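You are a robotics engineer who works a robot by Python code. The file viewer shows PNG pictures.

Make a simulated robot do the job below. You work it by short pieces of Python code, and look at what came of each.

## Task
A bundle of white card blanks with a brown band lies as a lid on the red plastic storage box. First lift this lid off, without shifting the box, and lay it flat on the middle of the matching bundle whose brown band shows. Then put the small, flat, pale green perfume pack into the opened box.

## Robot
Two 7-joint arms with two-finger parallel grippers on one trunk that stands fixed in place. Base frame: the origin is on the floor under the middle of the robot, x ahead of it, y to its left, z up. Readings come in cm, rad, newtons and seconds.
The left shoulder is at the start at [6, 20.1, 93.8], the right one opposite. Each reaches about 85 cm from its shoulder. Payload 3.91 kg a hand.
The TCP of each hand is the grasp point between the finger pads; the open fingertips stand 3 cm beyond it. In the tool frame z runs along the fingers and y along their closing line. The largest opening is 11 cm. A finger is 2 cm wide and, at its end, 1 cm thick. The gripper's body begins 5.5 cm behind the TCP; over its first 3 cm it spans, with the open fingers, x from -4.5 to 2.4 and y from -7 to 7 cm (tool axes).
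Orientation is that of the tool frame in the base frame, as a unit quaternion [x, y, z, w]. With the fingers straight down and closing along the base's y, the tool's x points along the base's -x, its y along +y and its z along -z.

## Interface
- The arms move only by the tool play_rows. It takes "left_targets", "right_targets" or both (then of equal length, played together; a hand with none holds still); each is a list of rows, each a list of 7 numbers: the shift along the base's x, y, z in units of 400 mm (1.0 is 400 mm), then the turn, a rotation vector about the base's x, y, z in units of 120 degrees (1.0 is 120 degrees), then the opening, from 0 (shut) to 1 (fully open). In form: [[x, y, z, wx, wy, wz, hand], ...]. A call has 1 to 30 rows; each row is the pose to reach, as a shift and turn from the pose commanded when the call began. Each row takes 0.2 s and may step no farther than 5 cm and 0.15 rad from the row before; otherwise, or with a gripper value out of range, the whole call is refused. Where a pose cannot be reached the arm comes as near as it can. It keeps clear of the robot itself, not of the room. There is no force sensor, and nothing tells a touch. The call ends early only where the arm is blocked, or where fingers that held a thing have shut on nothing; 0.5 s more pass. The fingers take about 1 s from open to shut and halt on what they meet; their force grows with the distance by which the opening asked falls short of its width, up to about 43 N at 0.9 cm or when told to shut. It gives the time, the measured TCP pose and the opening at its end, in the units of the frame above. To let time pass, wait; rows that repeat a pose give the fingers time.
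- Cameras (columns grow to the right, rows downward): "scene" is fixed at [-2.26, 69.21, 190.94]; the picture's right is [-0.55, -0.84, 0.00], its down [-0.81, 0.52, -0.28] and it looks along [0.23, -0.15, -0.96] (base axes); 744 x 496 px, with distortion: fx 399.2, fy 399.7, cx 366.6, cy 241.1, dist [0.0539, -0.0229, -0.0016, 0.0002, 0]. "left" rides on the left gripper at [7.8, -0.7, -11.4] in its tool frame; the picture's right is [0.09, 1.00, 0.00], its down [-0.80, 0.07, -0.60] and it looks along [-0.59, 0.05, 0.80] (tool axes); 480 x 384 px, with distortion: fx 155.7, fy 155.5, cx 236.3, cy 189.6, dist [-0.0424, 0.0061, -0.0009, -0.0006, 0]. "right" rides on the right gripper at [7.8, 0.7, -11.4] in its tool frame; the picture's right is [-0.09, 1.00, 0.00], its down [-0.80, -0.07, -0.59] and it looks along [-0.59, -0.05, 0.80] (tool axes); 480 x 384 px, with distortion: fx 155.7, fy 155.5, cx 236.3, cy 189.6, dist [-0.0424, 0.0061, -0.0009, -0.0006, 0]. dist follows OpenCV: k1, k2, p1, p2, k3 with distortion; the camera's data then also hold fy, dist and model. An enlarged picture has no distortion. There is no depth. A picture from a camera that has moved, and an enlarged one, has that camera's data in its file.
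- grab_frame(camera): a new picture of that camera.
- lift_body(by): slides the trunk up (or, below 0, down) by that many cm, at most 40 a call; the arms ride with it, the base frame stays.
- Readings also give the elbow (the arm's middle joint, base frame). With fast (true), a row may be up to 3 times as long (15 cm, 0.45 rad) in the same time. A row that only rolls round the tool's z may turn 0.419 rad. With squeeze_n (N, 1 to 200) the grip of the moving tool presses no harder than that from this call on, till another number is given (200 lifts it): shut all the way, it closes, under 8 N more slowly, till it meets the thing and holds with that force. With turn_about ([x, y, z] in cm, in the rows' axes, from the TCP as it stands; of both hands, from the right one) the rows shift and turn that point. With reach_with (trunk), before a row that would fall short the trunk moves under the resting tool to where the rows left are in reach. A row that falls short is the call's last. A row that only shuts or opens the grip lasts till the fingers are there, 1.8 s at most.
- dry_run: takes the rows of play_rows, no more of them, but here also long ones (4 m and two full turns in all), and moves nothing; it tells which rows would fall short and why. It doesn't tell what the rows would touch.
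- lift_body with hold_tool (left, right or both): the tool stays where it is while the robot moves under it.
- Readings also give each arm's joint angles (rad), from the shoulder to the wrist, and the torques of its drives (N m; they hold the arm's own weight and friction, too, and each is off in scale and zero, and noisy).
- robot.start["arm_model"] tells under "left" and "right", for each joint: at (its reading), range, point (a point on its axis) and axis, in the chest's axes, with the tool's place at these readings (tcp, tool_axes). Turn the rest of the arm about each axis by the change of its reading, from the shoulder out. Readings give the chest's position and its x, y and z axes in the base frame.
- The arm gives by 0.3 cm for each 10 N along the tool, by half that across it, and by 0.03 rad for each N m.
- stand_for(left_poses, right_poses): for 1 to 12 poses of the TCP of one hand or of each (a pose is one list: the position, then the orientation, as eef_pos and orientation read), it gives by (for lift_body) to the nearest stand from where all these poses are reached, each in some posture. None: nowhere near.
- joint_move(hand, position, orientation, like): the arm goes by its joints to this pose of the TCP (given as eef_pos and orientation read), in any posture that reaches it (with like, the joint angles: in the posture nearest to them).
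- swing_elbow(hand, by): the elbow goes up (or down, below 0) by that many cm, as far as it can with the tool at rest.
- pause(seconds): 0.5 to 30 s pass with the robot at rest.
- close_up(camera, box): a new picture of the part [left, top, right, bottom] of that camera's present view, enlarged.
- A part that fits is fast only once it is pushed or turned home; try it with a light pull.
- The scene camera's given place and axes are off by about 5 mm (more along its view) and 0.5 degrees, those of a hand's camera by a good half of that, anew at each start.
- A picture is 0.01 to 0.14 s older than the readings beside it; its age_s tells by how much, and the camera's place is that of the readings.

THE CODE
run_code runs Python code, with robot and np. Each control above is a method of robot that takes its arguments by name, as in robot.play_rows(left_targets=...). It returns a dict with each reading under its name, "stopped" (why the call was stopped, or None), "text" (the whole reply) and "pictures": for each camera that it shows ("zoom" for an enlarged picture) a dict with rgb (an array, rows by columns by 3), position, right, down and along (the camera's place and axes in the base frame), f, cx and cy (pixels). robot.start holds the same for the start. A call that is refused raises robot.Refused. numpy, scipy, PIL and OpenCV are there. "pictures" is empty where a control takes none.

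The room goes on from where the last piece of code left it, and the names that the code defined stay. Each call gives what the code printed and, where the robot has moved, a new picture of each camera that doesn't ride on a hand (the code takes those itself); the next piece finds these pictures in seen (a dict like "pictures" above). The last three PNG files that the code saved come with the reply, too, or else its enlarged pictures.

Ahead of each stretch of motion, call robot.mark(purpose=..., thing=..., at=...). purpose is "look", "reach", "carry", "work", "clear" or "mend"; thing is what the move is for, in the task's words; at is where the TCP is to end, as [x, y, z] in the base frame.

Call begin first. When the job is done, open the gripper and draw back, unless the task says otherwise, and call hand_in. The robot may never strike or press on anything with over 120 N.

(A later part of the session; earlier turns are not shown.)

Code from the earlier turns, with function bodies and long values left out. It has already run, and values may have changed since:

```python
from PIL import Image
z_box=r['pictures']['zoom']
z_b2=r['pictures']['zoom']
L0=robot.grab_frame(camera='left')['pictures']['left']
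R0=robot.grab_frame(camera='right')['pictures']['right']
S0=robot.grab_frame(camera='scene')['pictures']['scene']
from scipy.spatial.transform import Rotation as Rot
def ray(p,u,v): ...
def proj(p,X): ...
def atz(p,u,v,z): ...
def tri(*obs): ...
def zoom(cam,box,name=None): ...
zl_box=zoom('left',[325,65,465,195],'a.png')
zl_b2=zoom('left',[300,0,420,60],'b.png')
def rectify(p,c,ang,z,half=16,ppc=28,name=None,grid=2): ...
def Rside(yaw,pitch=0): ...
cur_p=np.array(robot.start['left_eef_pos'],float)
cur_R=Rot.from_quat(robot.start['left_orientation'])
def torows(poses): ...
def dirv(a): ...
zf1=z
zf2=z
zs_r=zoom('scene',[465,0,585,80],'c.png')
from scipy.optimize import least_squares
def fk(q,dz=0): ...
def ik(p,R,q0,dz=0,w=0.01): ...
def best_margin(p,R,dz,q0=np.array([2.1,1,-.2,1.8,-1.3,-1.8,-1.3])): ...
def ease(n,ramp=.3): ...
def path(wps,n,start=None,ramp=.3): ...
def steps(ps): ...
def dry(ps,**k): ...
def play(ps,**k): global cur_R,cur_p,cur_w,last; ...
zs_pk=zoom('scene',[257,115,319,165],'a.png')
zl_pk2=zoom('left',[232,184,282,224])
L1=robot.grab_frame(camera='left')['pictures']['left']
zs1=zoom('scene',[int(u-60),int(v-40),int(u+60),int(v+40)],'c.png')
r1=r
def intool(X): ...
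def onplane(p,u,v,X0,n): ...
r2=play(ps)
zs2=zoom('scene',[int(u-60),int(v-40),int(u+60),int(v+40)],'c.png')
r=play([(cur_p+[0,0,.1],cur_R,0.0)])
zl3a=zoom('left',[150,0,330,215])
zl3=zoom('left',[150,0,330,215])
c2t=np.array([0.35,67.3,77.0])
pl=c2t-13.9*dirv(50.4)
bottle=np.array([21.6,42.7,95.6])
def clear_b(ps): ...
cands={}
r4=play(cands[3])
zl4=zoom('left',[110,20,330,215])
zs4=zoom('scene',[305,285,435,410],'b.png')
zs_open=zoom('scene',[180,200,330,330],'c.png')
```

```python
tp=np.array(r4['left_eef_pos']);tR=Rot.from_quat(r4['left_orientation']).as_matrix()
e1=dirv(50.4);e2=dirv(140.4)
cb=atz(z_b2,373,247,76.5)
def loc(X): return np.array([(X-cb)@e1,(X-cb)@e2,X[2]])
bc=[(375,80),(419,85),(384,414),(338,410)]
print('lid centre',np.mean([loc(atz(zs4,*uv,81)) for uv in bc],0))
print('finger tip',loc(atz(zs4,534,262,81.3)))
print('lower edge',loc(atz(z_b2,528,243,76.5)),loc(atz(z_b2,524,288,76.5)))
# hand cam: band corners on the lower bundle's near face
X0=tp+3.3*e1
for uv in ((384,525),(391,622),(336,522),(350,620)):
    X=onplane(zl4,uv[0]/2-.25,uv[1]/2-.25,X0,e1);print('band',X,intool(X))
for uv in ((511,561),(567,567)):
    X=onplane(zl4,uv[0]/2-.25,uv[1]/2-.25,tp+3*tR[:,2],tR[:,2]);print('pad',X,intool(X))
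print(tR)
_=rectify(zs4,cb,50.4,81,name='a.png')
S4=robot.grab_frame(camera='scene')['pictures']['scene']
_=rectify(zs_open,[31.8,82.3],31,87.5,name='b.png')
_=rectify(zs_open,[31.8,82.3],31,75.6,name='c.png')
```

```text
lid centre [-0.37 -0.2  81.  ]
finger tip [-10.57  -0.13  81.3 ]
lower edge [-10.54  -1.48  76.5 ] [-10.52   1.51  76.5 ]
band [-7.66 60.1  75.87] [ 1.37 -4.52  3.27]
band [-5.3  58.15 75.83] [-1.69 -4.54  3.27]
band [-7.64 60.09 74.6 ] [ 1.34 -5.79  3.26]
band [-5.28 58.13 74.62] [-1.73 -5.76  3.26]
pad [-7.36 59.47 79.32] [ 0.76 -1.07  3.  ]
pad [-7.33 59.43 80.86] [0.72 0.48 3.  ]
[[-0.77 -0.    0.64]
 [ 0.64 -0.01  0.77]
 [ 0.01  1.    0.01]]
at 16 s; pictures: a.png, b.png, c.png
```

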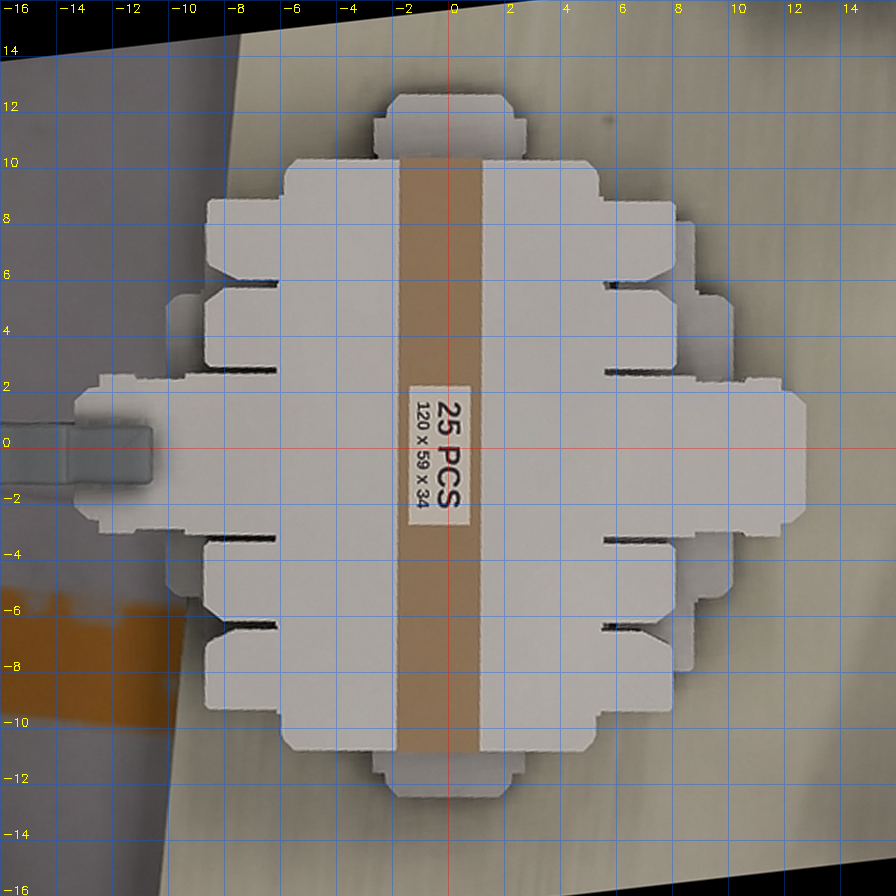

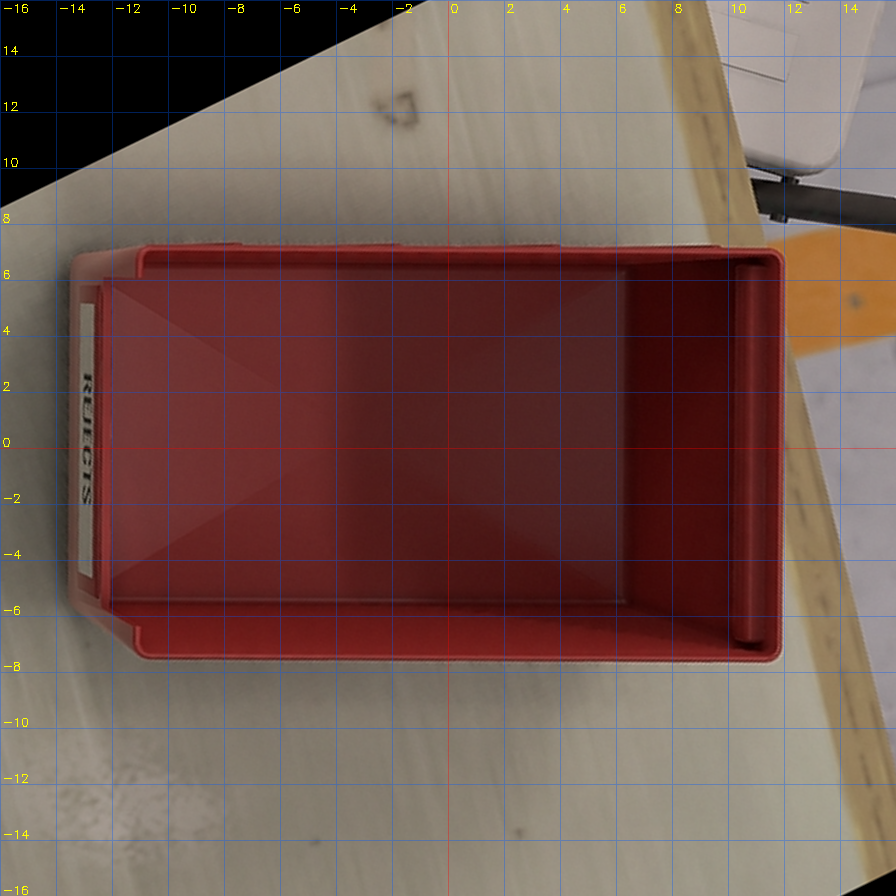

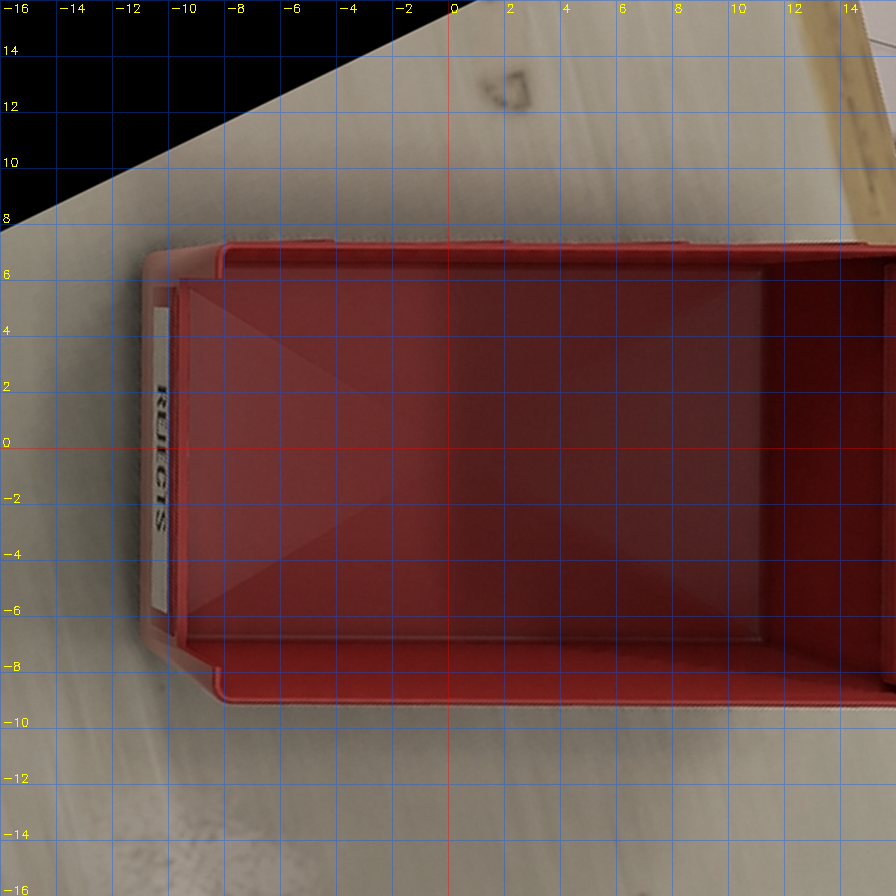

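```python
Rp=Rot.from_rotvec(np.radians([-.4,0,0]))*cur_R
sh=-0.38*e1+0.2*e2
robot.mark(purpose='carry',thing='lid (bundle of white card blanks with a brown band)',at=[float(v) for v in tp+sh+[0,0,-3.45]])
ps=path([(cur_p+sh*.9+[0,0,-1.9],Rp,0),(cur_p+sh+[0,0,-3.45],Rp,0)],6,ramp=.5)
print(dry(ps))
r5=play(ps)
zl5=zoom('left',[160,50,300,200]);Image.fromarray(zl5['rgb']).resize((960,768),Image.LANCZOS).save('a.png')
zs5=zoom('scene',[305,285,435,410],'b.png')
```

```text
every row is in reach
stopped: None
time_s: 17.7
left_eef_pos: [-9.01, 56.19, 76.86]
left_orientation: [0.24, 0.663, 0.667, 0.242]
left_width: 1.27
left_joint angles: [0.005, -1.295, -2.145, 1.874, -2.07, -1.033, -1.281]
left_joint torques: [6.06, 8.97, 3.89, 0.33, 0.26, -1.02, 0.06]
left_elbow: [-26.42, 22.97, 102.45]
left joints allow a turn about the tool's z of: [1.745, -4.363]
trunk travel left (down, up): [-38.2, 20.8]
chest position: [-0.08, 0.03, 93.75]
err [-0.1  -0.23  0.31] [ 0.65 -0.26 -0.24]
at 18 s; pictures: scene, a.png, b.png
```

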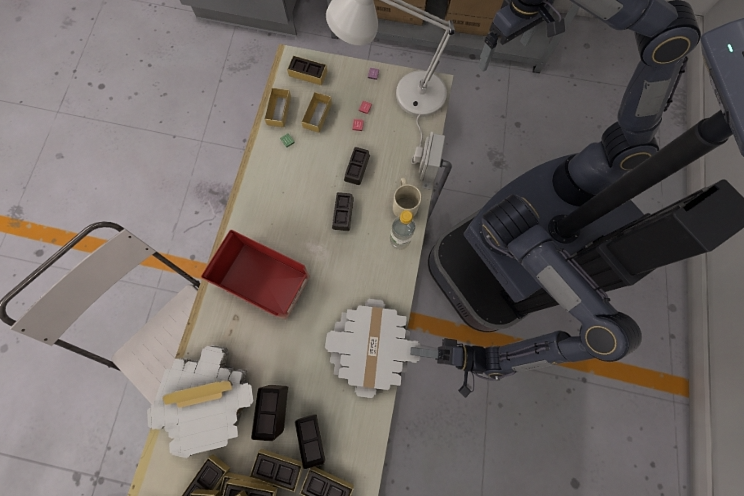

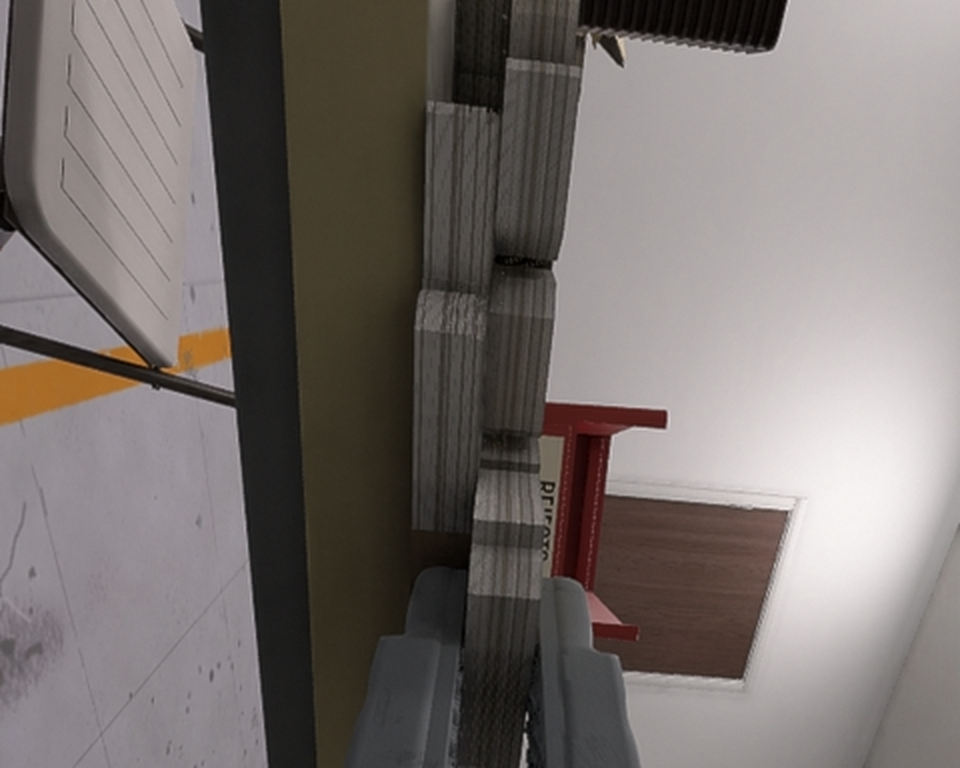

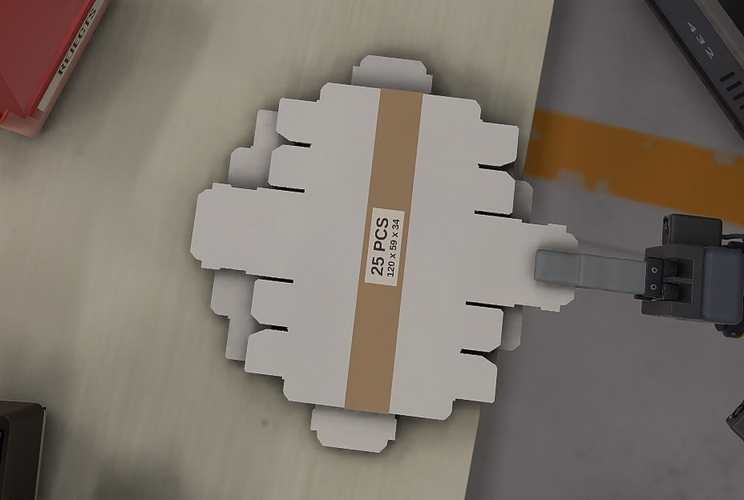

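```python
def pose(r,h='left'): return np.array(r[h+'_eef_pos']),Rot.from_quat(r[h+'_orientation']).as_matrix()
obs=[]
p,M=pose(r1);obs+=[(zs1,(414,212),p+M@[-1,-2.55,3]),(zs1,(453,231),p+M@[1,-2.55,3])]
p,M=pose(r4);obs+=[(zs4,(534,262),p+M@[0,1,3])]
p,M=pose(r5);obs+=[(zs5,(535,266),p+M@[0,1,3])]
p,M=pose(robot.start,'right');obs+=[(zs_r,(339,252),p+M@[-1,-5.55,3]),(zs_r,(373,287),p+M@[1,-5.55,3])]
def corr(c,x):
    c=dict(c);R=Rot.from_rotvec(x[3:]).as_matrix()
    c['position']=c['position']+x[:3]
    for k in('right','down','along'): c[k]=R@c[k]
    return c
def f(x):
    res=[]
    for c,uv,X in obs:
        o,d=ray(corr(c,x),*uv);res+=list(np.cross(X-o,d)/.1)
    return np.r_[res,x[:3]/np.array([.4,.4,.8]),x[3:]/np.radians(.4)]
s=least_squares(f,np.zeros(6),x_scale=[1,1,1,.01,.01,.01],diff_step=None);xs=s.x;print(xs[:3],np.degrees(xs[3:]),s.fun[:18]*.1)
C=corr(zs_pk,xs)
pk=[atz(C,*uv,75.95) for uv in((373,181),(436,264),(354,315),(292,231))]
print(np.array(pk),np.mean(pk,0))
for i in range(4):
    d=pk[(i+1)%4]-pk[i];print(np.linalg.norm(d),np.degrees(np.arctan2(d[1],d[0])))
print('bottom',atz(C,358,325,75),atz(C,438,275,75))
print('gold',[atz(C,*uv,75) for uv in((162,102),(334,123),(523,127),(686,175))])
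print('gold top',[atz(C,*uv,79) for uv in((139,43),(311,65),(509,68),(673,119))])
Co=corr(zs_open,xs)
bx=np.array([atz(Co,*uv,87.5) for uv in((278,112),(563,251),(459,448),(163,296))]);print(bx,bx.mean(0))
_=rectify(corr(S4,xs),[55,50],0,76,half=30,ppc=15,name='a.png',grid=5)
```

```text
[-0.35  0.2   1.  ] [ 0.12 -0.29  0.08] [-0.08 -0.04 -0.03 -0.08 -0.01 -0.03 -0.08  0.02  0.    0.16  0.08 -0.01  0.06  0.    0.03  0.02 -0.04  0.05]
[[71.09 52.85 75.95]
 [67.33 52.66 75.95]
 [67.18 55.8  75.95]
 [70.94 55.97 75.95]] [69.14 54.32 75.95]
3.764023771003911 -177.0063352319799
3.148678147713266 92.85819946672666
3.7611834949034506 2.611781391031413
3.123604056108014 -87.08925670275082
bottom [67.36 55.76 75.  ] [67.52 52.67 75.  ]
gold [array([78.08, 57.1 , 75.  ]), array([74.29, 52.72, 75.  ]), array([70.74, 47.56, 75.  ]), array([66.27, 43.98, 75.  ])]
gold top [array([77.62, 57.09, 79.  ]), array([73.9 , 52.86, 79.  ]), array([70.33, 47.6 , 79.  ]), array([65.87, 44.16, 79.  ])]
[[46.53 82.43 87.5 ]
 [26.68 70.52 87.5 ]
 [18.81 83.23 87.5 ]
 [38.97 95.28 87.5 ]] [32.75 82.87 87.5 ]
at 18 s; pictures: a.png
```

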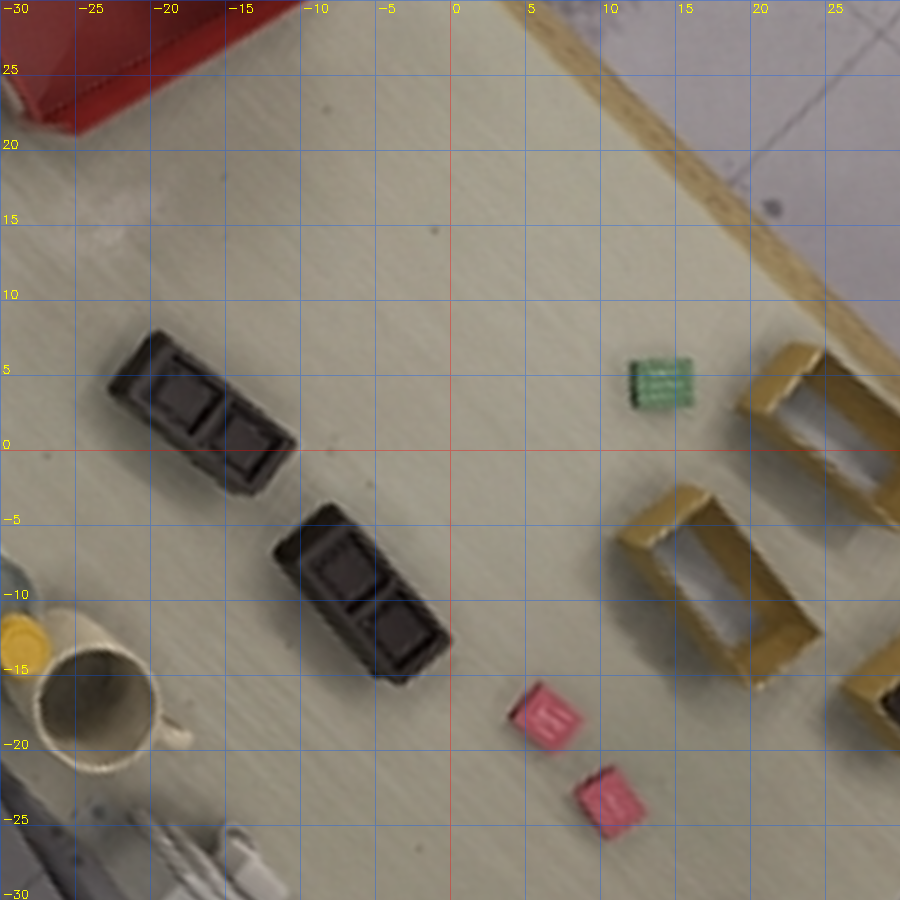

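```python
p,M=pose(robot.start);p=L0['position']-M@[7.8,-.7,-11.4]
for uv in ((320,507),(833,542),(263,579),(879,616)):
    print('rail',M.T@(onplane(L0,uv[0]/2.5,uv[1]/2.5,p+2.4*M[:,0],M[:,0])-p))
p,M=pose(robot.start,'right');C=corr(zs_r,xs)
for uv in ((232,274),(216,259)):
    print('rail r',M.T@(onplane(C,*uv,p+2.4*M[:,0],M[:,0])-p),M.T@(onplane(C,*uv,p-5.5*M[:,2],M[:,2])-p))
p,M=pose(r2);C=corr(zs2,xs)
for uv in ((648,92),(690,73),(708,125),(668,146),(652,128)):
    print('cam',M.T@(onplane(C,*uv,p+0*M[:,1],M[:,1])-p))
for uv in ((384,72),(446,130),(463,100),(368,104),(418,4),(508,48),(395,42)):
    print('body top',uv,M.T@(onplane(C,*uv,p+5.2*M[:,1],M[:,1])-p))
u,v=proj(S0,np.array(r5['left_eef_pos'])-8*e1)
zs6=zoom('scene',[int(u-50),int(v-35),int(u+60),int(v+48)],'a.png')
z=zoom('left',[225,120,285,185]);Image.fromarray(z['rgb']).resize((960,768),Image.LANCZOS).save('b.png');zl_front=z
```

```text
rail [ 2.4  -5.53 -5.77]
rail [ 2.4   4.84 -5.87]
rail [ 2.4  -5.5  -7.52]
rail [ 2.4   4.78 -7.63]
rail r [ 2.4   5.79 -5.85] [ 2.21  5.5  -5.5 ]
rail r [ 2.4   6.99 -7.24] [ 1.44  5.56 -5.5 ]
cam [  7.15  -0.   -12.47]
cam [  8.43  -0.   -14.12]
cam [ 10.31  -0.   -12.23]
cam [  9.17  -0.   -10.55]
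cam [  8.13  -0.   -11.  ]
body top (384, 72) [-1.95  5.2  -6.58]
body top (446, 130) [ 1.74  5.2  -5.4 ]
body top (463, 100) [ 1.72  5.2  -6.92]
body top (368, 104) [-1.83  5.2  -4.98]
body top (418, 4) [ -2.2   5.2 -10. ]
body top (508, 48) [ 2.29  5.2  -9.89]
body top (395, 42) [-2.21  5.2  -8.  ]
at 18 s; pictures: a.png, b.png
```

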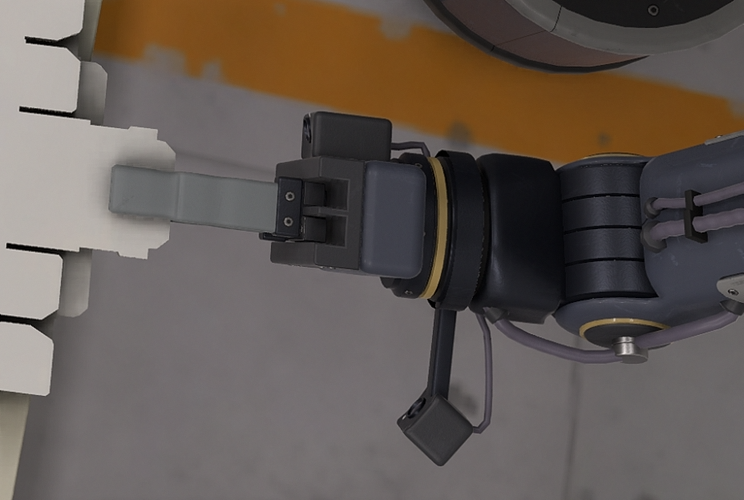

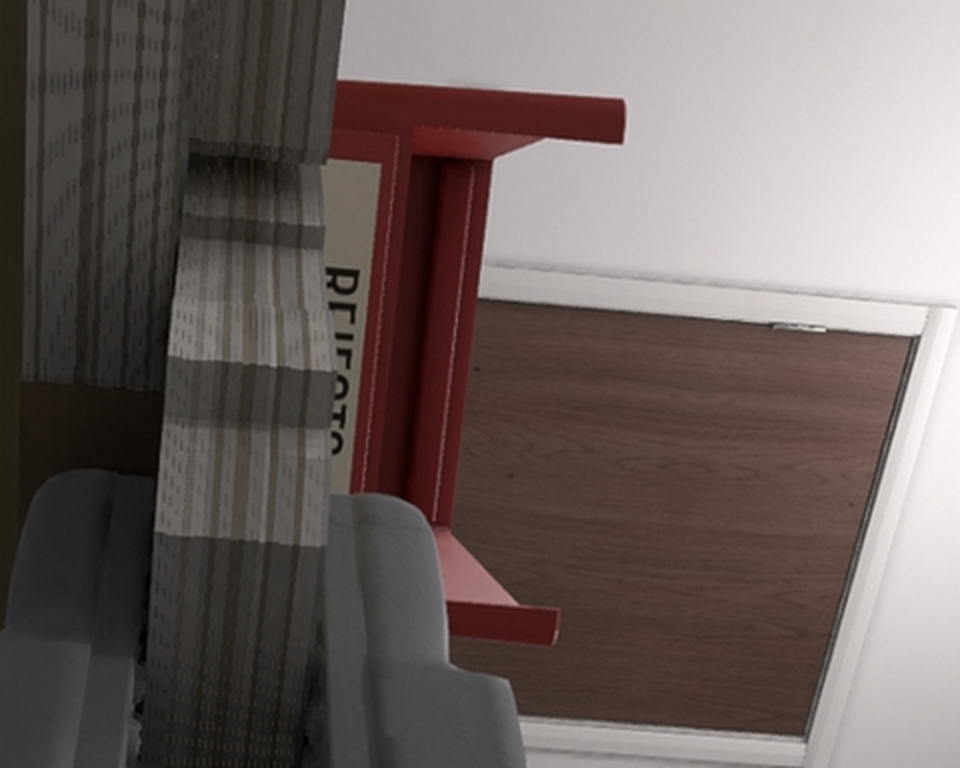

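```python
def Rdown(yaw,t): return Rot.from_euler('z',yaw,degrees=True)*Rot.from_euler('y',-t,degrees=True)*Rot.from_quat([0,1,0,0])
Rg=Rdown(2.8,27);zg=Rg.as_matrix()[:,2];print(zg)
back=cur_p-5.2*e1
robot.mark(purpose='clear',thing='lid (bundle of white card blanks with a brown band)',at=[float(v) for v in back])
ps=[(cur_p,cur_R,.36)]+path([(back,cur_R,.5)],5,start=(cur_p,cur_R,.36),ramp=.45)
print(dry(ps))
r6=play(ps)
zl6=zoom('left',[160,50,300,200]);Image.fromarray(zl6['rgb']).resize((960,768),Image.LANCZOS).save('a.png')
zs7=zoom('scene',[305,285,435,410],'b.png')
```

```text
[ 0.45  0.02 -0.89]
every row is in reach
stopped: None
time_s: 20.2
left_eef_pos: [-12.45, 52.36, 76.78]
left_orientation: [0.24, 0.667, 0.663, 0.24]
left_width: 5.35
left_joint angles: [0.096, -1.286, -2.213, 1.848, -2.166, -1.141, -1.225]
left_joint torques: [5.78, 9.19, 3.22, 0.08, 0.25, -0.86, -0.02]
left_elbow: [-26.31, 20.37, 103.43]
left joints allow a turn about the tool's z of: [1.92, -4.363]
trunk travel left (down, up): [-38.2, 20.8]
chest position: [-0.09, 0.03, 93.74]
err [-0.23 -0.06  0.23] [ 0.09  0.11 -0.09]
at 20 s; pictures: scene, a.png, b.png
```

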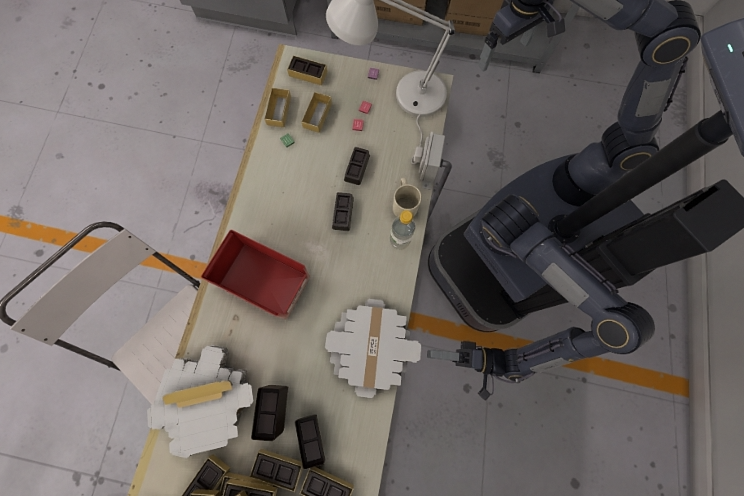

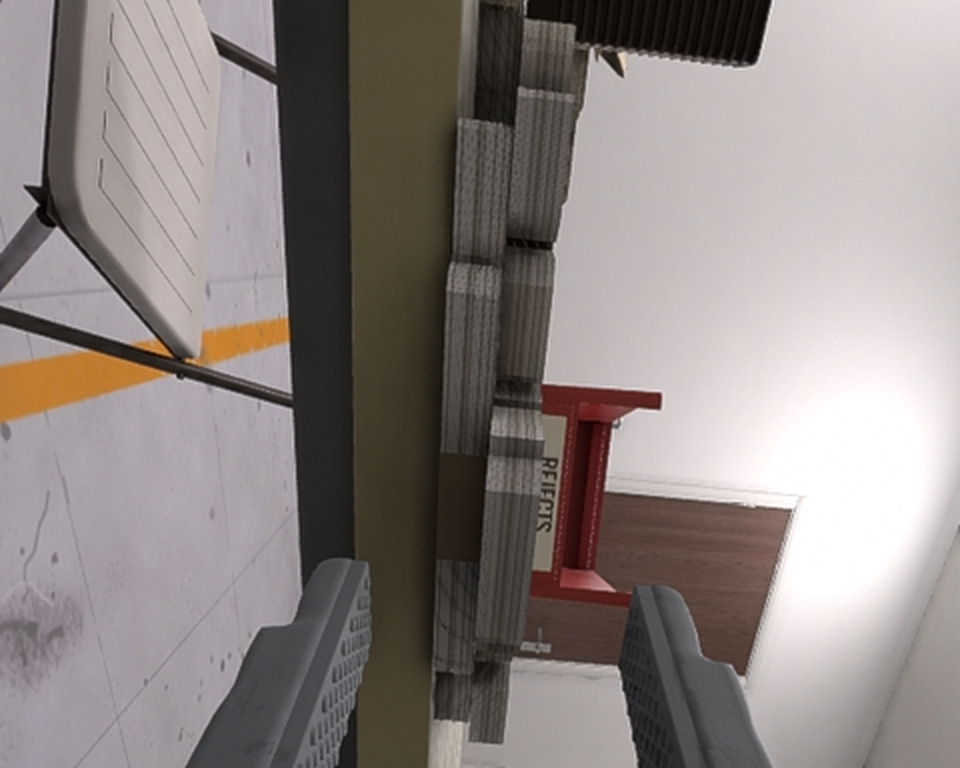

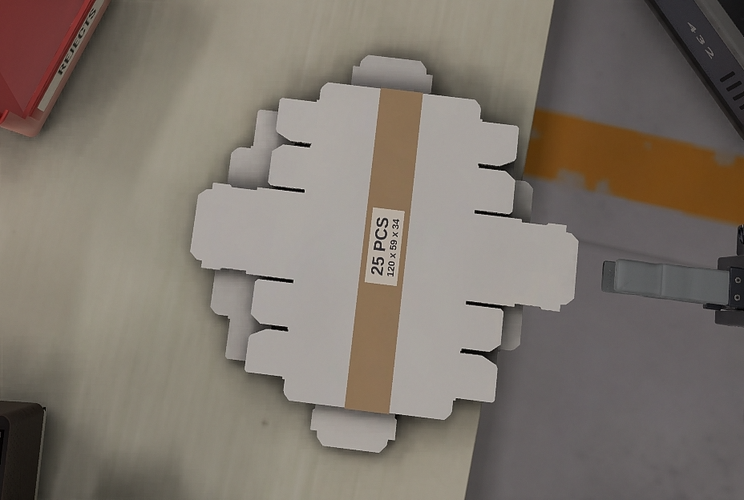

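```python
tip=np.array([69.25,54.3,75.6]);gk=tip-3*zg;hov=gk-5*zg
Rb=Rdown(31,27);zb=Rb.as_matrix()[:,2];pb=np.array([32.75,82.87,76.0])-3*zb
qn=np.array(r6['left_joint angles'])
qt,e=ik(hov,Rg,np.array([.3,1,-.2,.8,-.4,.8,-.4]));print(qt,e,fk(qt)[2][3])
for s in np.linspace(0,1,11):
    q=qn+(qt-qn)*s;a,b,J=fk(q);print(round(s,1),a,b[:,2],b[:,1],J[3],J[5])
from scipy.spatial.transform import Slerp
sl=Slerp([0,1],Rot.concatenate([cur_R,Rg]))
ext=[(gk,Rg,.5),(gk+[-8,5,16],Rg,.5),(pb+[0,0,15],Rb,.5),(pb,Rb,.5)]
cands={}
for i,w in enumerate([[((-6,59,92),.2),((22,64,99),.55),((52,57,92),.9)],[((-7,59,94),.05),((22,68,102),.35),((52,58,93),.85)],[((-6,58,89),.35),((20,62,94),.75),((52,57,90),.97)],[((-8,58,92),.15),((18,68,100),.45),((50,61,94),.85)]]):
    ps=path([(p,sl(s),.5) for p,s in w]+[(hov,Rg,.5)],26,ramp=.2);cands[i]=ps
    print(i,steps(ps),clear_b(ps),dry(ps+ext))
    q=qn.copy();out=[]
    for k,(p,R,_) in enumerate(ps):
        q,e=ik(p,R,q)
        if k%5==0: print('    ',k,q,round(e,2),fk(q)[2][3])
```

```text
[ 0.5   0.92 -0.07  0.71 -0.    0.92 -0.56] 3.878644399805284e-07 [ 29.65  39.23 108.36]
0.0 [-12.38  52.25  76.76] [ 0.64  0.77 -0.01] [0. 0. 1.] [-26.31  20.45 103.65] [-25.47  36.47  76.88]
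0.1 [-19.63  61.34  86.15] [ 0.45  0.89 -0.1 ] [ 0.22 -0.    0.97] [-23.31  21.95 110.42] [-28.84  43.13  88.18]
0.2 [-21.79  68.92  99.25] [ 0.27  0.96 -0.07] [ 0.34 -0.03  0.94] [-18.88  23.64 116.28] [-27.39  49.24 100.6 ]
0.3 [-17.69  74.67 112.56] [0.16 0.99 0.02] [ 0.36 -0.08  0.93] [-13.27  25.53 120.9 ] [-21.06  54.44 112.11]
0.4 [ -7.97  78.68 122.76] [0.13 0.99 0.09] [ 0.31 -0.13  0.94] [ -6.8   27.61 124.03] [-10.65  58.42 120.94]
0.5 [  5.64  81.13 127.65] [0.16 0.98 0.08] [ 0.19 -0.11  0.97] [  0.17  29.83 125.5 ] [  2.42  60.95 125.92]
0.6 [ 21.09  81.87 126.31] [ 0.23  0.97 -0.02] [0.05 0.01 1.  ] [  7.26  32.11 125.23] [ 16.41  61.91 126.7 ]
0.7 [ 36.4   80.18 119.07] [ 0.33  0.92 -0.22] [-0.06  0.26  0.96] [ 14.09  34.33 123.22] [ 29.72  61.33 123.64]
0.8 [ 49.73  75.1  107.48] [ 0.42  0.76 -0.5 ] [-0.11  0.58  0.81] [ 20.29  36.36 119.6 ] [ 41.17  59.48 117.64]
0.9 [59.67 66.14 94.27] [ 0.47  0.46 -0.76] [-0.09  0.88  0.48] [ 25.57  38.05 114.56] [ 50.09  56.75 109.79]
1.0 [65.62 54.12 82.73] [ 0.45  0.02 -0.89] [-0.05  1.    0.  ] [ 29.65  39.23 108.36] [ 56.33  53.67 101.  ]
0 (np.float64(4.88), 0.086) 8.3 every row is in reach
     0 [ 0.09 -1.26 -2.21  1.86 -2.14 -1.13 -1.22] 0.0 [-26.08  20.86 104.33]
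     5 [ 0.22 -0.53 -1.98  2.04 -1.77 -1.09 -0.75] 0.0 [-10.62  26.69 122.35]
     10 [ 0.19  0.68 -2.16  2.02 -1.33 -1.53  0.18] 0.0 [ 26.97  32.94 116.83]
     15 [-0.05  1.02 -2.14  1.66 -1.48 -1.45  1.12] 0.0 [ 34.81  24.89 110.64]
     20 [-0.02  1.17 -1.88  1.18 -1.52 -1.4   1.82] 0.0 [ 37.12  23.9  106.24]
     25 [ 0.17  1.27 -1.64  0.71 -1.56 -1.27  2.2 ] 0.0 [ 37.8   28.57 101.31]
1 (np.float64(5.25), 0.12) 11.6 left hand would fall short: row 17, 18, 19, 20, 21, 22, 23, 24, 25, 26, 27, 28, 29, 30 (row 17: joint 1, 5 at its end (1 is at the shoulder); short by 4.7 cm and 0.122 rad; another posture of the arm reaches the last pose; with reach_with the robot looks for a place from which the rows are in reach)
     0 [ 0.09 -1.27 -2.21  1.86 -2.15 -1.14 -1.22] 0.0 [-26.12  20.78 104.23]
     5 [ 0.22 -0.69 -1.94  2.02 -1.77 -1.15 -0.95] 0.0 [-15.03  24.52 119.76]
     10 [ 1.06 -0.16 -0.66  2.02 -1.37 -0.79 -0.45] 0.0 [  3.37  27.17 126.61]
     15 [ 2.25 -0.05  1.24  1.69 -2.86 -0.36  1.61] 0.47 [  6.99  30.49 125.8 ]
     20 [ 2.25 -0.22  1.54  1.82 -2.86 -0.37  2.22] 14.54 [ 10.6   26.04 126.61]
     25 [ 2.25 -0.76  1.57  1.88 -2.14 -0.36  2.1 ] 24.61 [ 20.61  11.52 122.89]
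2 (np.float64(4.83), 0.124) 6.6 every row is in reach
     0 [ 0.1  -1.27 -2.2   1.86 -2.15 -1.12 -1.21] 0.0 [-26.12  20.68 104.23]
     5 [ 0.21 -0.51 -2.    2.05 -1.89 -0.98 -0.57] 0.0 [-10.14  27.06 122.54]
     10 [ 0.27  0.67 -2.05  1.96 -1.58 -1.53  0.4 ] 0.0 [ 26.27  34.44 116.57]
     15 [ 0.02  0.96 -1.99  1.63 -1.61 -1.52  1.23] 0.0 [ 33.64  27.17 111.75]
     20 [ 0.02  1.14 -1.79  1.16 -1.55 -1.42  1.85] 0.0 [ 36.66  25.42 106.82]
     25 [ 0.16  1.24 -1.56  0.71 -1.63 -1.24  2.2 ] 0.0 [ 37.53  28.79 102.12]
3 (np.float64(5.19), 0.092) 11.5 every row is in reach
     0 [ 0.09 -1.26 -2.21  1.86 -2.14 -1.13 -1.22] 0.0 [-26.07  20.79 104.36]
     5 [ 0.25 -0.58 -1.97  2.02 -1.8  -1.12 -0.77] 0.0 [-11.84  25.62 121.84]
     10 [ 0.22  0.55 -2.02  1.91 -1.3  -1.38  0.11] 0.0 [ 23.26  33.67 119.34]
     15 [-0.03  0.89 -2.01  1.58 -1.54 -1.27  1.07] 0.0 [ 32.25  26.55 113.92]
     20 [ 0.03  1.05 -1.7   1.07 -1.69 -1.28  1.84] 0.0 [ 35.34  26.68 109.06]
     25 [ 0.17  1.2  -1.43  0.71 -1.77 -1.19  2.2 ] 0.0 [ 36.98  29.31 103.49]
at 20 s; pictures: scene
```

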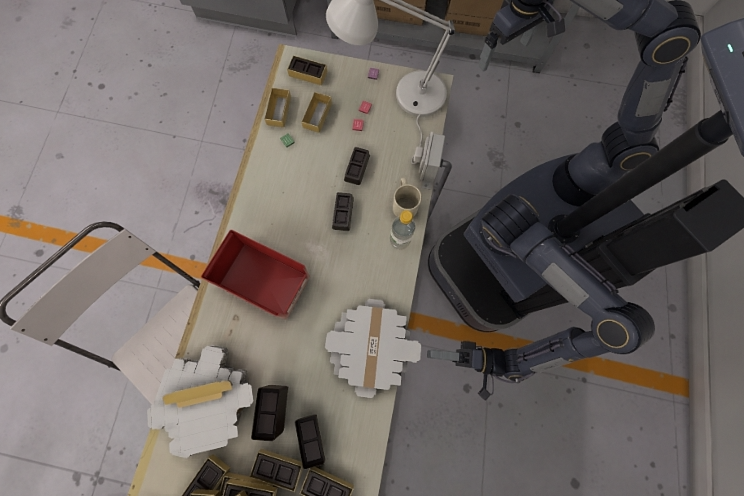

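```python
Cs=corr(S4,xs)
print('lamp joint',tri((Cs,451.5,29),(L0,197/2.5,567/2.5)))
print('lamp base',tri((Cs,422,87),(R0,610/2.5,437/2.5)))
print('socket',tri((Cs,440,166),(R0,768/2.5,200/2.5),(L0,398/2.5,265/2.5)))
print('cap',tri((Cs,811/2,433/2),(L0,622/2.5,140/2.5)))
for z in (100,110,120): print('lamp head lower edge',atz(Cs,357,45,z))
ps=path([((-6,59,91),sl(.25),.5),((21,63.5,97),sl(.62),.5),((52,57,91.5),sl(.93),.5),(hov,Rg,.5)],26,ramp=.2)
print(steps(ps),clear_b(ps),dry(ps+ext))
def seg(a,b,c):
    t=np.clip((c-a)@(b-a)/((b-a)@(b-a)),0,1);return np.linalg.norm(a+t*(b-a)-c)
q=qn.copy()
for k,(p,R,_) in enumerate(ps):
    q,e=ik(p,R,q);J=fk(q)[2];M=R.as_matrix()
    print(k,p,'lowtip',p+M@[0,-3.8,3],'elb',J[3],round(seg(J[1],J[3],bottle),1),round(seg(J[3],J[5],bottle),1))
ps_pack=ps
```

```text
lamp joint (array([ 57.52,   3.54, 102.25]), [0.09, 0.09])
lamp base (array([59.97,  7.49, 78.11]), [0.29, 0.29])
socket (array([31.07, 23.  , 86.59]), [0.14, 0.02, 0.15])
cap (array([21.31, 42.48, 95.86]), [0.11, 0.11])
lamp head lower edge [ 69.03  26.64 100.  ]
lamp head lower edge [ 61.23  31.3  110.  ]
lamp head lower edge [ 53.44  35.95 120.  ]
(np.float64(4.76), 0.096) 7.7 every row is in reach
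0 [-12.13  52.72  77.24] lowtip [-10.22  54.95  73.39] elb [-26.07  20.85 104.35] 27.5 49.2
1 [-11.77  53.57  79.23] lowtip [-9.9  55.65 75.28] elb [-25.01  21.62 107.05] 27.5 48.0
2 [-11.01  54.87  82.25] lowtip [-9.17 56.7  78.16] elb [-22.81  22.85 111.14] 27.5 46.0
3 [-9.72 56.41 85.76] lowtip [-7.93 57.9  81.51] elb [-19.17  24.36 115.83] 27.5 43.6
4 [-7.94 57.89 88.97] lowtip [-6.2  59.01 84.59] elb [-14.36  25.91 120.01] 27.5 40.9
5 [-5.86 59.06 91.1 ] lowtip [-4.17 59.78 86.62] elb [ -9.44  27.32 122.85] 27.5 38.5
6 [-3.11 60.05 92.55] lowtip [-1.46 60.37 88.01] elb [ -4.05  28.75 124.75] 27.4 35.6
7 [ 0.51 61.   93.86] lowtip [ 2.12 60.93 89.3 ] elb [  3.65  30.81 125.63] 26.4 31.7
8 [ 4.75 61.87 95.  ] lowtip [ 6.33 61.41 90.44] elb [ 15.31  34.4  122.83] 22.7 25.5
9 [ 9.34 62.6  95.92] lowtip [10.89 61.76 91.41] elb [ 22.11  34.15 119.83] 20.5 21.5
10 [14.03 63.14 96.58] lowtip [15.55 61.95 92.14] elb [ 26.02  32.31 117.98] 20.1 19.6
11 [18.55 63.45 96.94] lowtip [20.06 61.91 92.61] elb [ 28.64  30.51 116.48] 20.2 18.4
12 [22.71 63.46 96.98] lowtip [24.21 61.59 92.77] elb [ 30.36  29.04 115.29] 20.4 17.9
13 [26.84 63.08 96.75] lowtip [28.33 60.9  92.69] elb [ 31.66  27.68 114.28] 20.7 17.7
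14 [31.01 62.36 96.3 ] lowtip [32.5  59.91 92.4 ] elb [ 32.69  26.42 113.38] 21.1 17.8
15 [35.18 61.42 95.65] lowtip [36.68 58.71 91.93] elb [ 33.52  25.34 112.54] 21.4 18.3
16 [39.33 60.33 94.84] lowtip [40.82 57.39 91.3 ] elb [ 34.22  24.52 111.7 ] 21.6 19.1
17 [43.41 59.19 93.9 ] lowtip [44.91 56.07 90.53] elb [ 34.83  24.01 110.83] 21.7 20.1
18 [47.38 58.11 92.86] lowtip [48.89 54.82 89.64] elb [ 35.39  23.85 109.89] 21.6 21.2
19 [51.22 57.17 91.74] lowtip [52.74 53.75 88.66] elb [ 35.9   24.09 108.87] 21.4 22.2
20 [54.91 56.39 90.33] lowtip [56.44 52.87 87.37] elb [ 36.37  24.7  107.71] 20.9 23.0
21 [58.38 55.66 88.33] lowtip [59.91 52.07 85.47] elb [ 36.83  25.53 106.36] 20.3 23.4
22 [61.37 55.02 86.18] lowtip [62.91 51.38 83.39] elb [ 37.17  26.57 104.96] 19.6 23.3
23 [63.68 54.53 84.35] lowtip [65.22 50.84 81.62] elb [ 37.36  27.67 103.68] 18.8 22.8
24 [65.13 54.23 83.14] lowtip [66.67 50.51 80.45] elb [ 37.42  28.54 102.75] 18.2 22.3
25 [65.62 54.12 82.73] lowtip [67.17 50.39 80.06] elb [ 37.43  28.88 102.41] 17.9 22.0
at 20 s; pictures: scene
```

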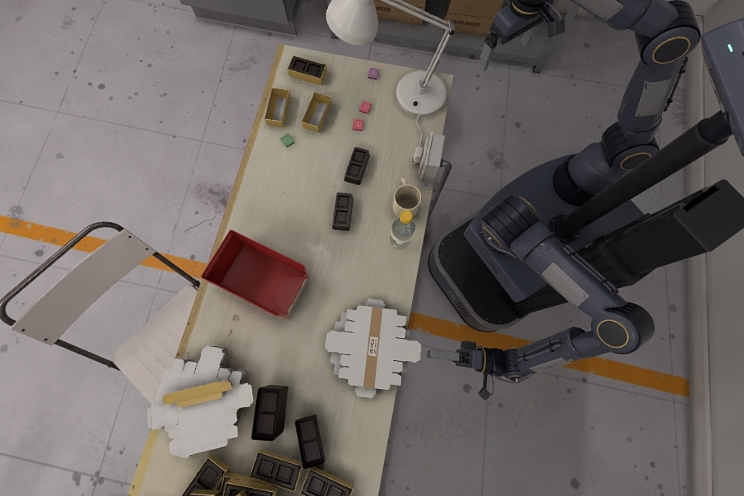

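```python
ps=path([((-12,53,83),sl(.06),.5),((-5,58.5,91),sl(.26),.5),((21,63.5,97),sl(.62),.5),((52,57.3,91.5),sl(.93),.5),(hov,Rg,.5)],28,ramp=.2)
t=dry(ps+[ext[0],ext[3]]);print(steps(ps),clear_b(ps),t)
ok=True
for p,R,_ in ps[:6]:
    X=p+R.as_matrix()@[0,-3.8,3];print(X,round(37.77-X@e1,2))
    if X[2]<79.5 and 37.77-X@e1<1.5: ok=False
if ok and t.startswith('every'):
    robot.mark(purpose='reach',thing='small, flat, pale green perfume pack',at=[float(v) for v in gk])
    r7=play(ps)
    zl7=zoom('left',[173,110,293,206]);Image.fromarray(zl7['rgb']).resize((960,768),Image.LANCZOS).save('a.png')
    zs8=zoom('scene',[245,105,335,170],'b.png')
```

```text
(np.float64(4.45), 0.112) 7.7 every row is in reach
[-10.31  54.68  73.32] 2.21
[-10.3   54.68  75.  ] 2.2
[-10.23  54.81  77.45] 2.06
[-9.92 55.17 80.11] 1.58
[-8.2  56.56 82.87] -0.58
[-5.41 58.34 85.28] -3.74
stopped: None
time_s: 27.2
left_eef_pos: [65.49, 54.15, 82.87]
left_orientation: [-0.023, 0.972, 0.009, 0.234]
left_width: 5.35
left_joint angles: [0.145, 1.26, -1.628, 0.75, -1.573, -1.26, 2.171]
left_joint torques: [-6.1, -14.84, -3.87, -2.61, 0.31, 0.31, -0.05]
left_elbow: [37.46, 28.06, 101.83]
left joints allow a turn about the tool's z of: [5.061, -0.698]
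trunk travel left (down, up): [-38.2, 20.8]
chest position: [0.24, 0.19, 93.89]
err [-0.13  0.03  0.14] [ 0.39 -0.06  0.  ]
at 27 s; pictures: scene, a.png, b.png
```

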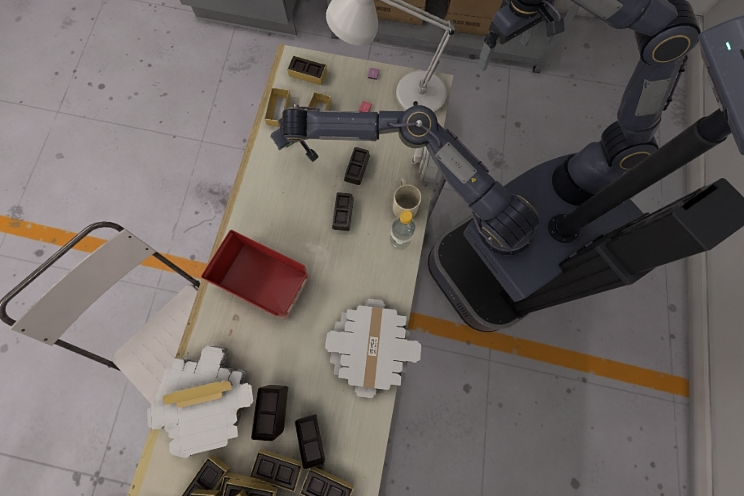

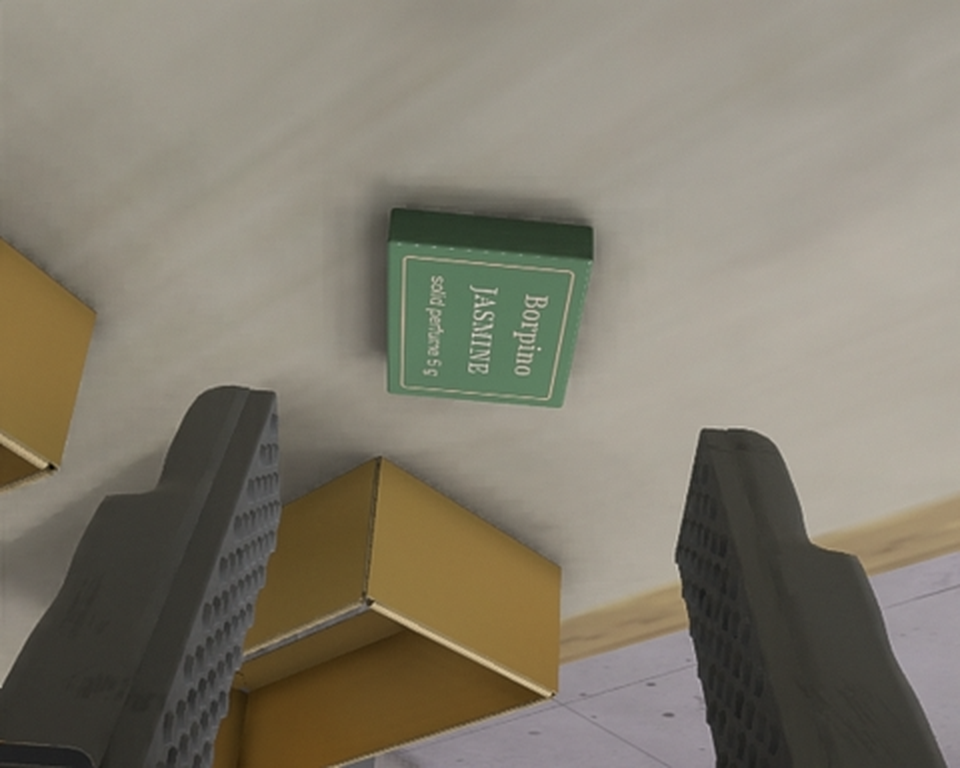

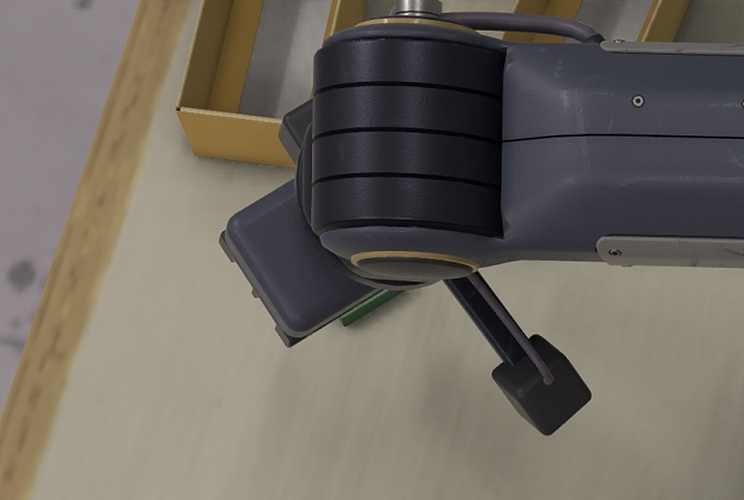

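```python
def corrL(c,M,x):
    return corr(c,np.r_[M@x[:3],M@x[3:]])
M0=pose(robot.start)[1];M1=pose(r1)[1];p7,M7=pose(r7)
h=lambda u,v:(u/2-.25,v/2-.25)
cam_t=np.array([7.8,-.7,-11.4])
known=[(zf1,M0,h(682,172),(1,-5.6,3)),(zf1,M0,h(705,340),(-1,-5.6,3)),(zf2,M0,h(246,163),(1,5.6,3)),(zf2,M0,h(197,316),(-1,5.6,3)),
 (zl7,M7,h(276,392),(1,-2.78,3)),(zl7,M7,h(702,430),(1,2.78,3)),(zl7,M7,h(676,555),(-1,2.78,3))]
tracks=[[(zs_pk,None,(373,181)),(zl_pk2,M0,(204,226)),(zl7,M7,h(387,393))],
[(zs_pk,None,(436,264)),(zl_pk2,M0,(211,168)),(zl7,M7,h(387,240))],
[(zs_pk,None,(354,315)),(zl_pk2,M0,(284,171)),(zl7,M7,h(594,259))],
[(zs_pk,None,(292,231)),(zl_pk2,M0,(272,229)),(zl7,M7,h(563,408))],
[(zs_pk,None,(358,325)),(zl_pk2,M0,(281,159)),(zl7,M7,h(593,227))],
[(zs_pk,None,(438,275)),(zl_pk2,M0,(213,156)),(zl7,M7,h(391,208))],
[(zs_pk,None,(334,123)),(zl7,M7,h(380,456))],[(zs_pk,None,(162,102)),(zl7,M7,h(562,567))],
[(zs_pk,None,(311,65)),(zl7,M7,h(369,602))],[(zs_pk,None,(139,43)),(zl7,M7,h(555,695))],
[(zs_pk,None,(523,127)),(zl7,M7,h(97,313))],[(zs_pk,None,(509,68)),(zl7,M7,h(54,467))],
[(z_box,None,(373,245)),(zl_box,M0,(211,235))],[(z_box,None,(521,293)),(zl_box,M0,(203,123))],[(z_box,None,(253,161)),(zl_box,M0,(184,331))],
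[(z_b2,None,(222,207)),(zl_b2,M0,(356,78))],[(zs1,None,(532,295)),(L1,M1,(79.7,139.3))],[(zs1,None,(464,339)),(L1,M1,(112.5,145.7))]]
def solve_pts(x):
    Xs=[];res=[]
    for tr in tracks:
        rs=[ray(corr(c,x[:6]) if M is None else corrL(c,M,x[6:]),*uv) for c,M,uv in tr]
        A=sum(np.eye(3)-np.outer(d,d) for o,d in rs);b=sum((np.eye(3)-np.outer(d,d))@o for o,d in rs)
        X=np.linalg.solve(A,b);Xs.append(X)
        for o,d in rs: res+=list(np.cross(X-o,d)/.15)
    return np.array(Xs),res
def F(x):
    res=solve_pts(x)[1]
    for c,M,uv,t in known:
        o,d=ray(corrL(c,M,x[6:]),*uv);X=c['position']+M@(np.array(t)-cam_t);res+=list(np.cross(X-o,d)/.05)
    return np.r_[res,f(x[:6]),x[6:9]/.3,x[9:]/np.radians(.3)]
s=least_squares(F,np.r_[xs,np.zeros(6)],x_scale=[1,1,1,.01,.01,.01]*2);xa=s.x
print(xa[:3],np.degrees(xa[3:6]),xa[6:9],np.degrees(xa[9:]),s.cost)
Xs=solve_pts(xa)[0];print(Xs);pc=Xs[:4].mean(0);print('pack top centre',pc)
tc=zl7['position']-M7@cam_t;print('tcp by cam',tc,p7)
C7=corrL(zl7,M7,xa[6:]);print(np.mean([atz(C7,*tr[2][2],pc[2]) for tr in tracks[:4]],0))
```

```text
[-0.15  0.47  0.91] [-0.03 -0.19  0.01] [ 0.22  0.34 -0.11] [ 0.27  0.05 -0.01] 12.922702029308514
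[[71.31 52.62 75.37]
 [67.67 52.43 75.26]
 [67.28 55.66 75.57]
 [71.07 55.81 75.49]
 [67.33 55.64 74.78]
 [67.54 52.5  74.68]
 [74.35 52.52 74.68]
 [78.1  56.94 74.74]
 [74.35 52.59 78.12]
 [78.13 56.86 78.06]
 [70.74 47.39 74.77]
 [70.83 47.28 78.  ]
 [33.79 81.2  88.6 ]
 [25.37 74.36 88.73]
 [43.66 85.34 88.6 ]
 [ 7.87 74.49 76.19]
 [40.11 64.01 74.83]
 [39.98 67.98 74.79]]
pack top centre [69.33 54.13 75.42]
tcp by cam [65.39 54.02 82.74] [65.49 54.15 82.87]
[69.3  54.12 75.42]
at 27 s; pictures: none, as the robot has not moved
```

```python
tip=np.array([69.8,54.16,75.32]);sh=tip-3*zg-tc;print(sh)
ps=path([(cur_p+sh,Rg,.41)],6,ramp=.5)
t=dry(ps);print(t)
if t.startswith('every'):
    robot.mark(purpose='reach',thing='small, flat, pale green perfume pack',at=[float(v) for v in p7+sh])
    r8=play(ps)
    zl8=zoom('left',[193,130,273,194]);Image.fromarray(zl8['rgb']).resize((960,768),Image.LANCZOS).save('a.png')
```

```text
[ 3.05  0.08 -4.74]
every row is in reach
stopped: None
time_s: 29.0
left_eef_pos: [68.6, 54.12, 78.31]
left_orientation: [-0.023, 0.972, 0.006, 0.235]
left_width: 4.44
left_joint angles: [0.26, 1.34, -1.595, 0.527, -1.557, -1.194, 2.292]
left_joint torques: [-6.47, -15.75, -2.64, -2.27, 0.25, 0.41, -0.07]
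left_elbow: [37.74, 30.64, 97.97]
left joints allow a turn about the tool's z of: [5.236, -0.698]
trunk travel left (down, up): [-38.2, 20.8]
chest position: [0.25, 0.2, 93.89]
err [-0.07 -0.08  0.32] [ 0.06 -0.18 -0.08]
at 29 s; pictures: scene, a.png
```

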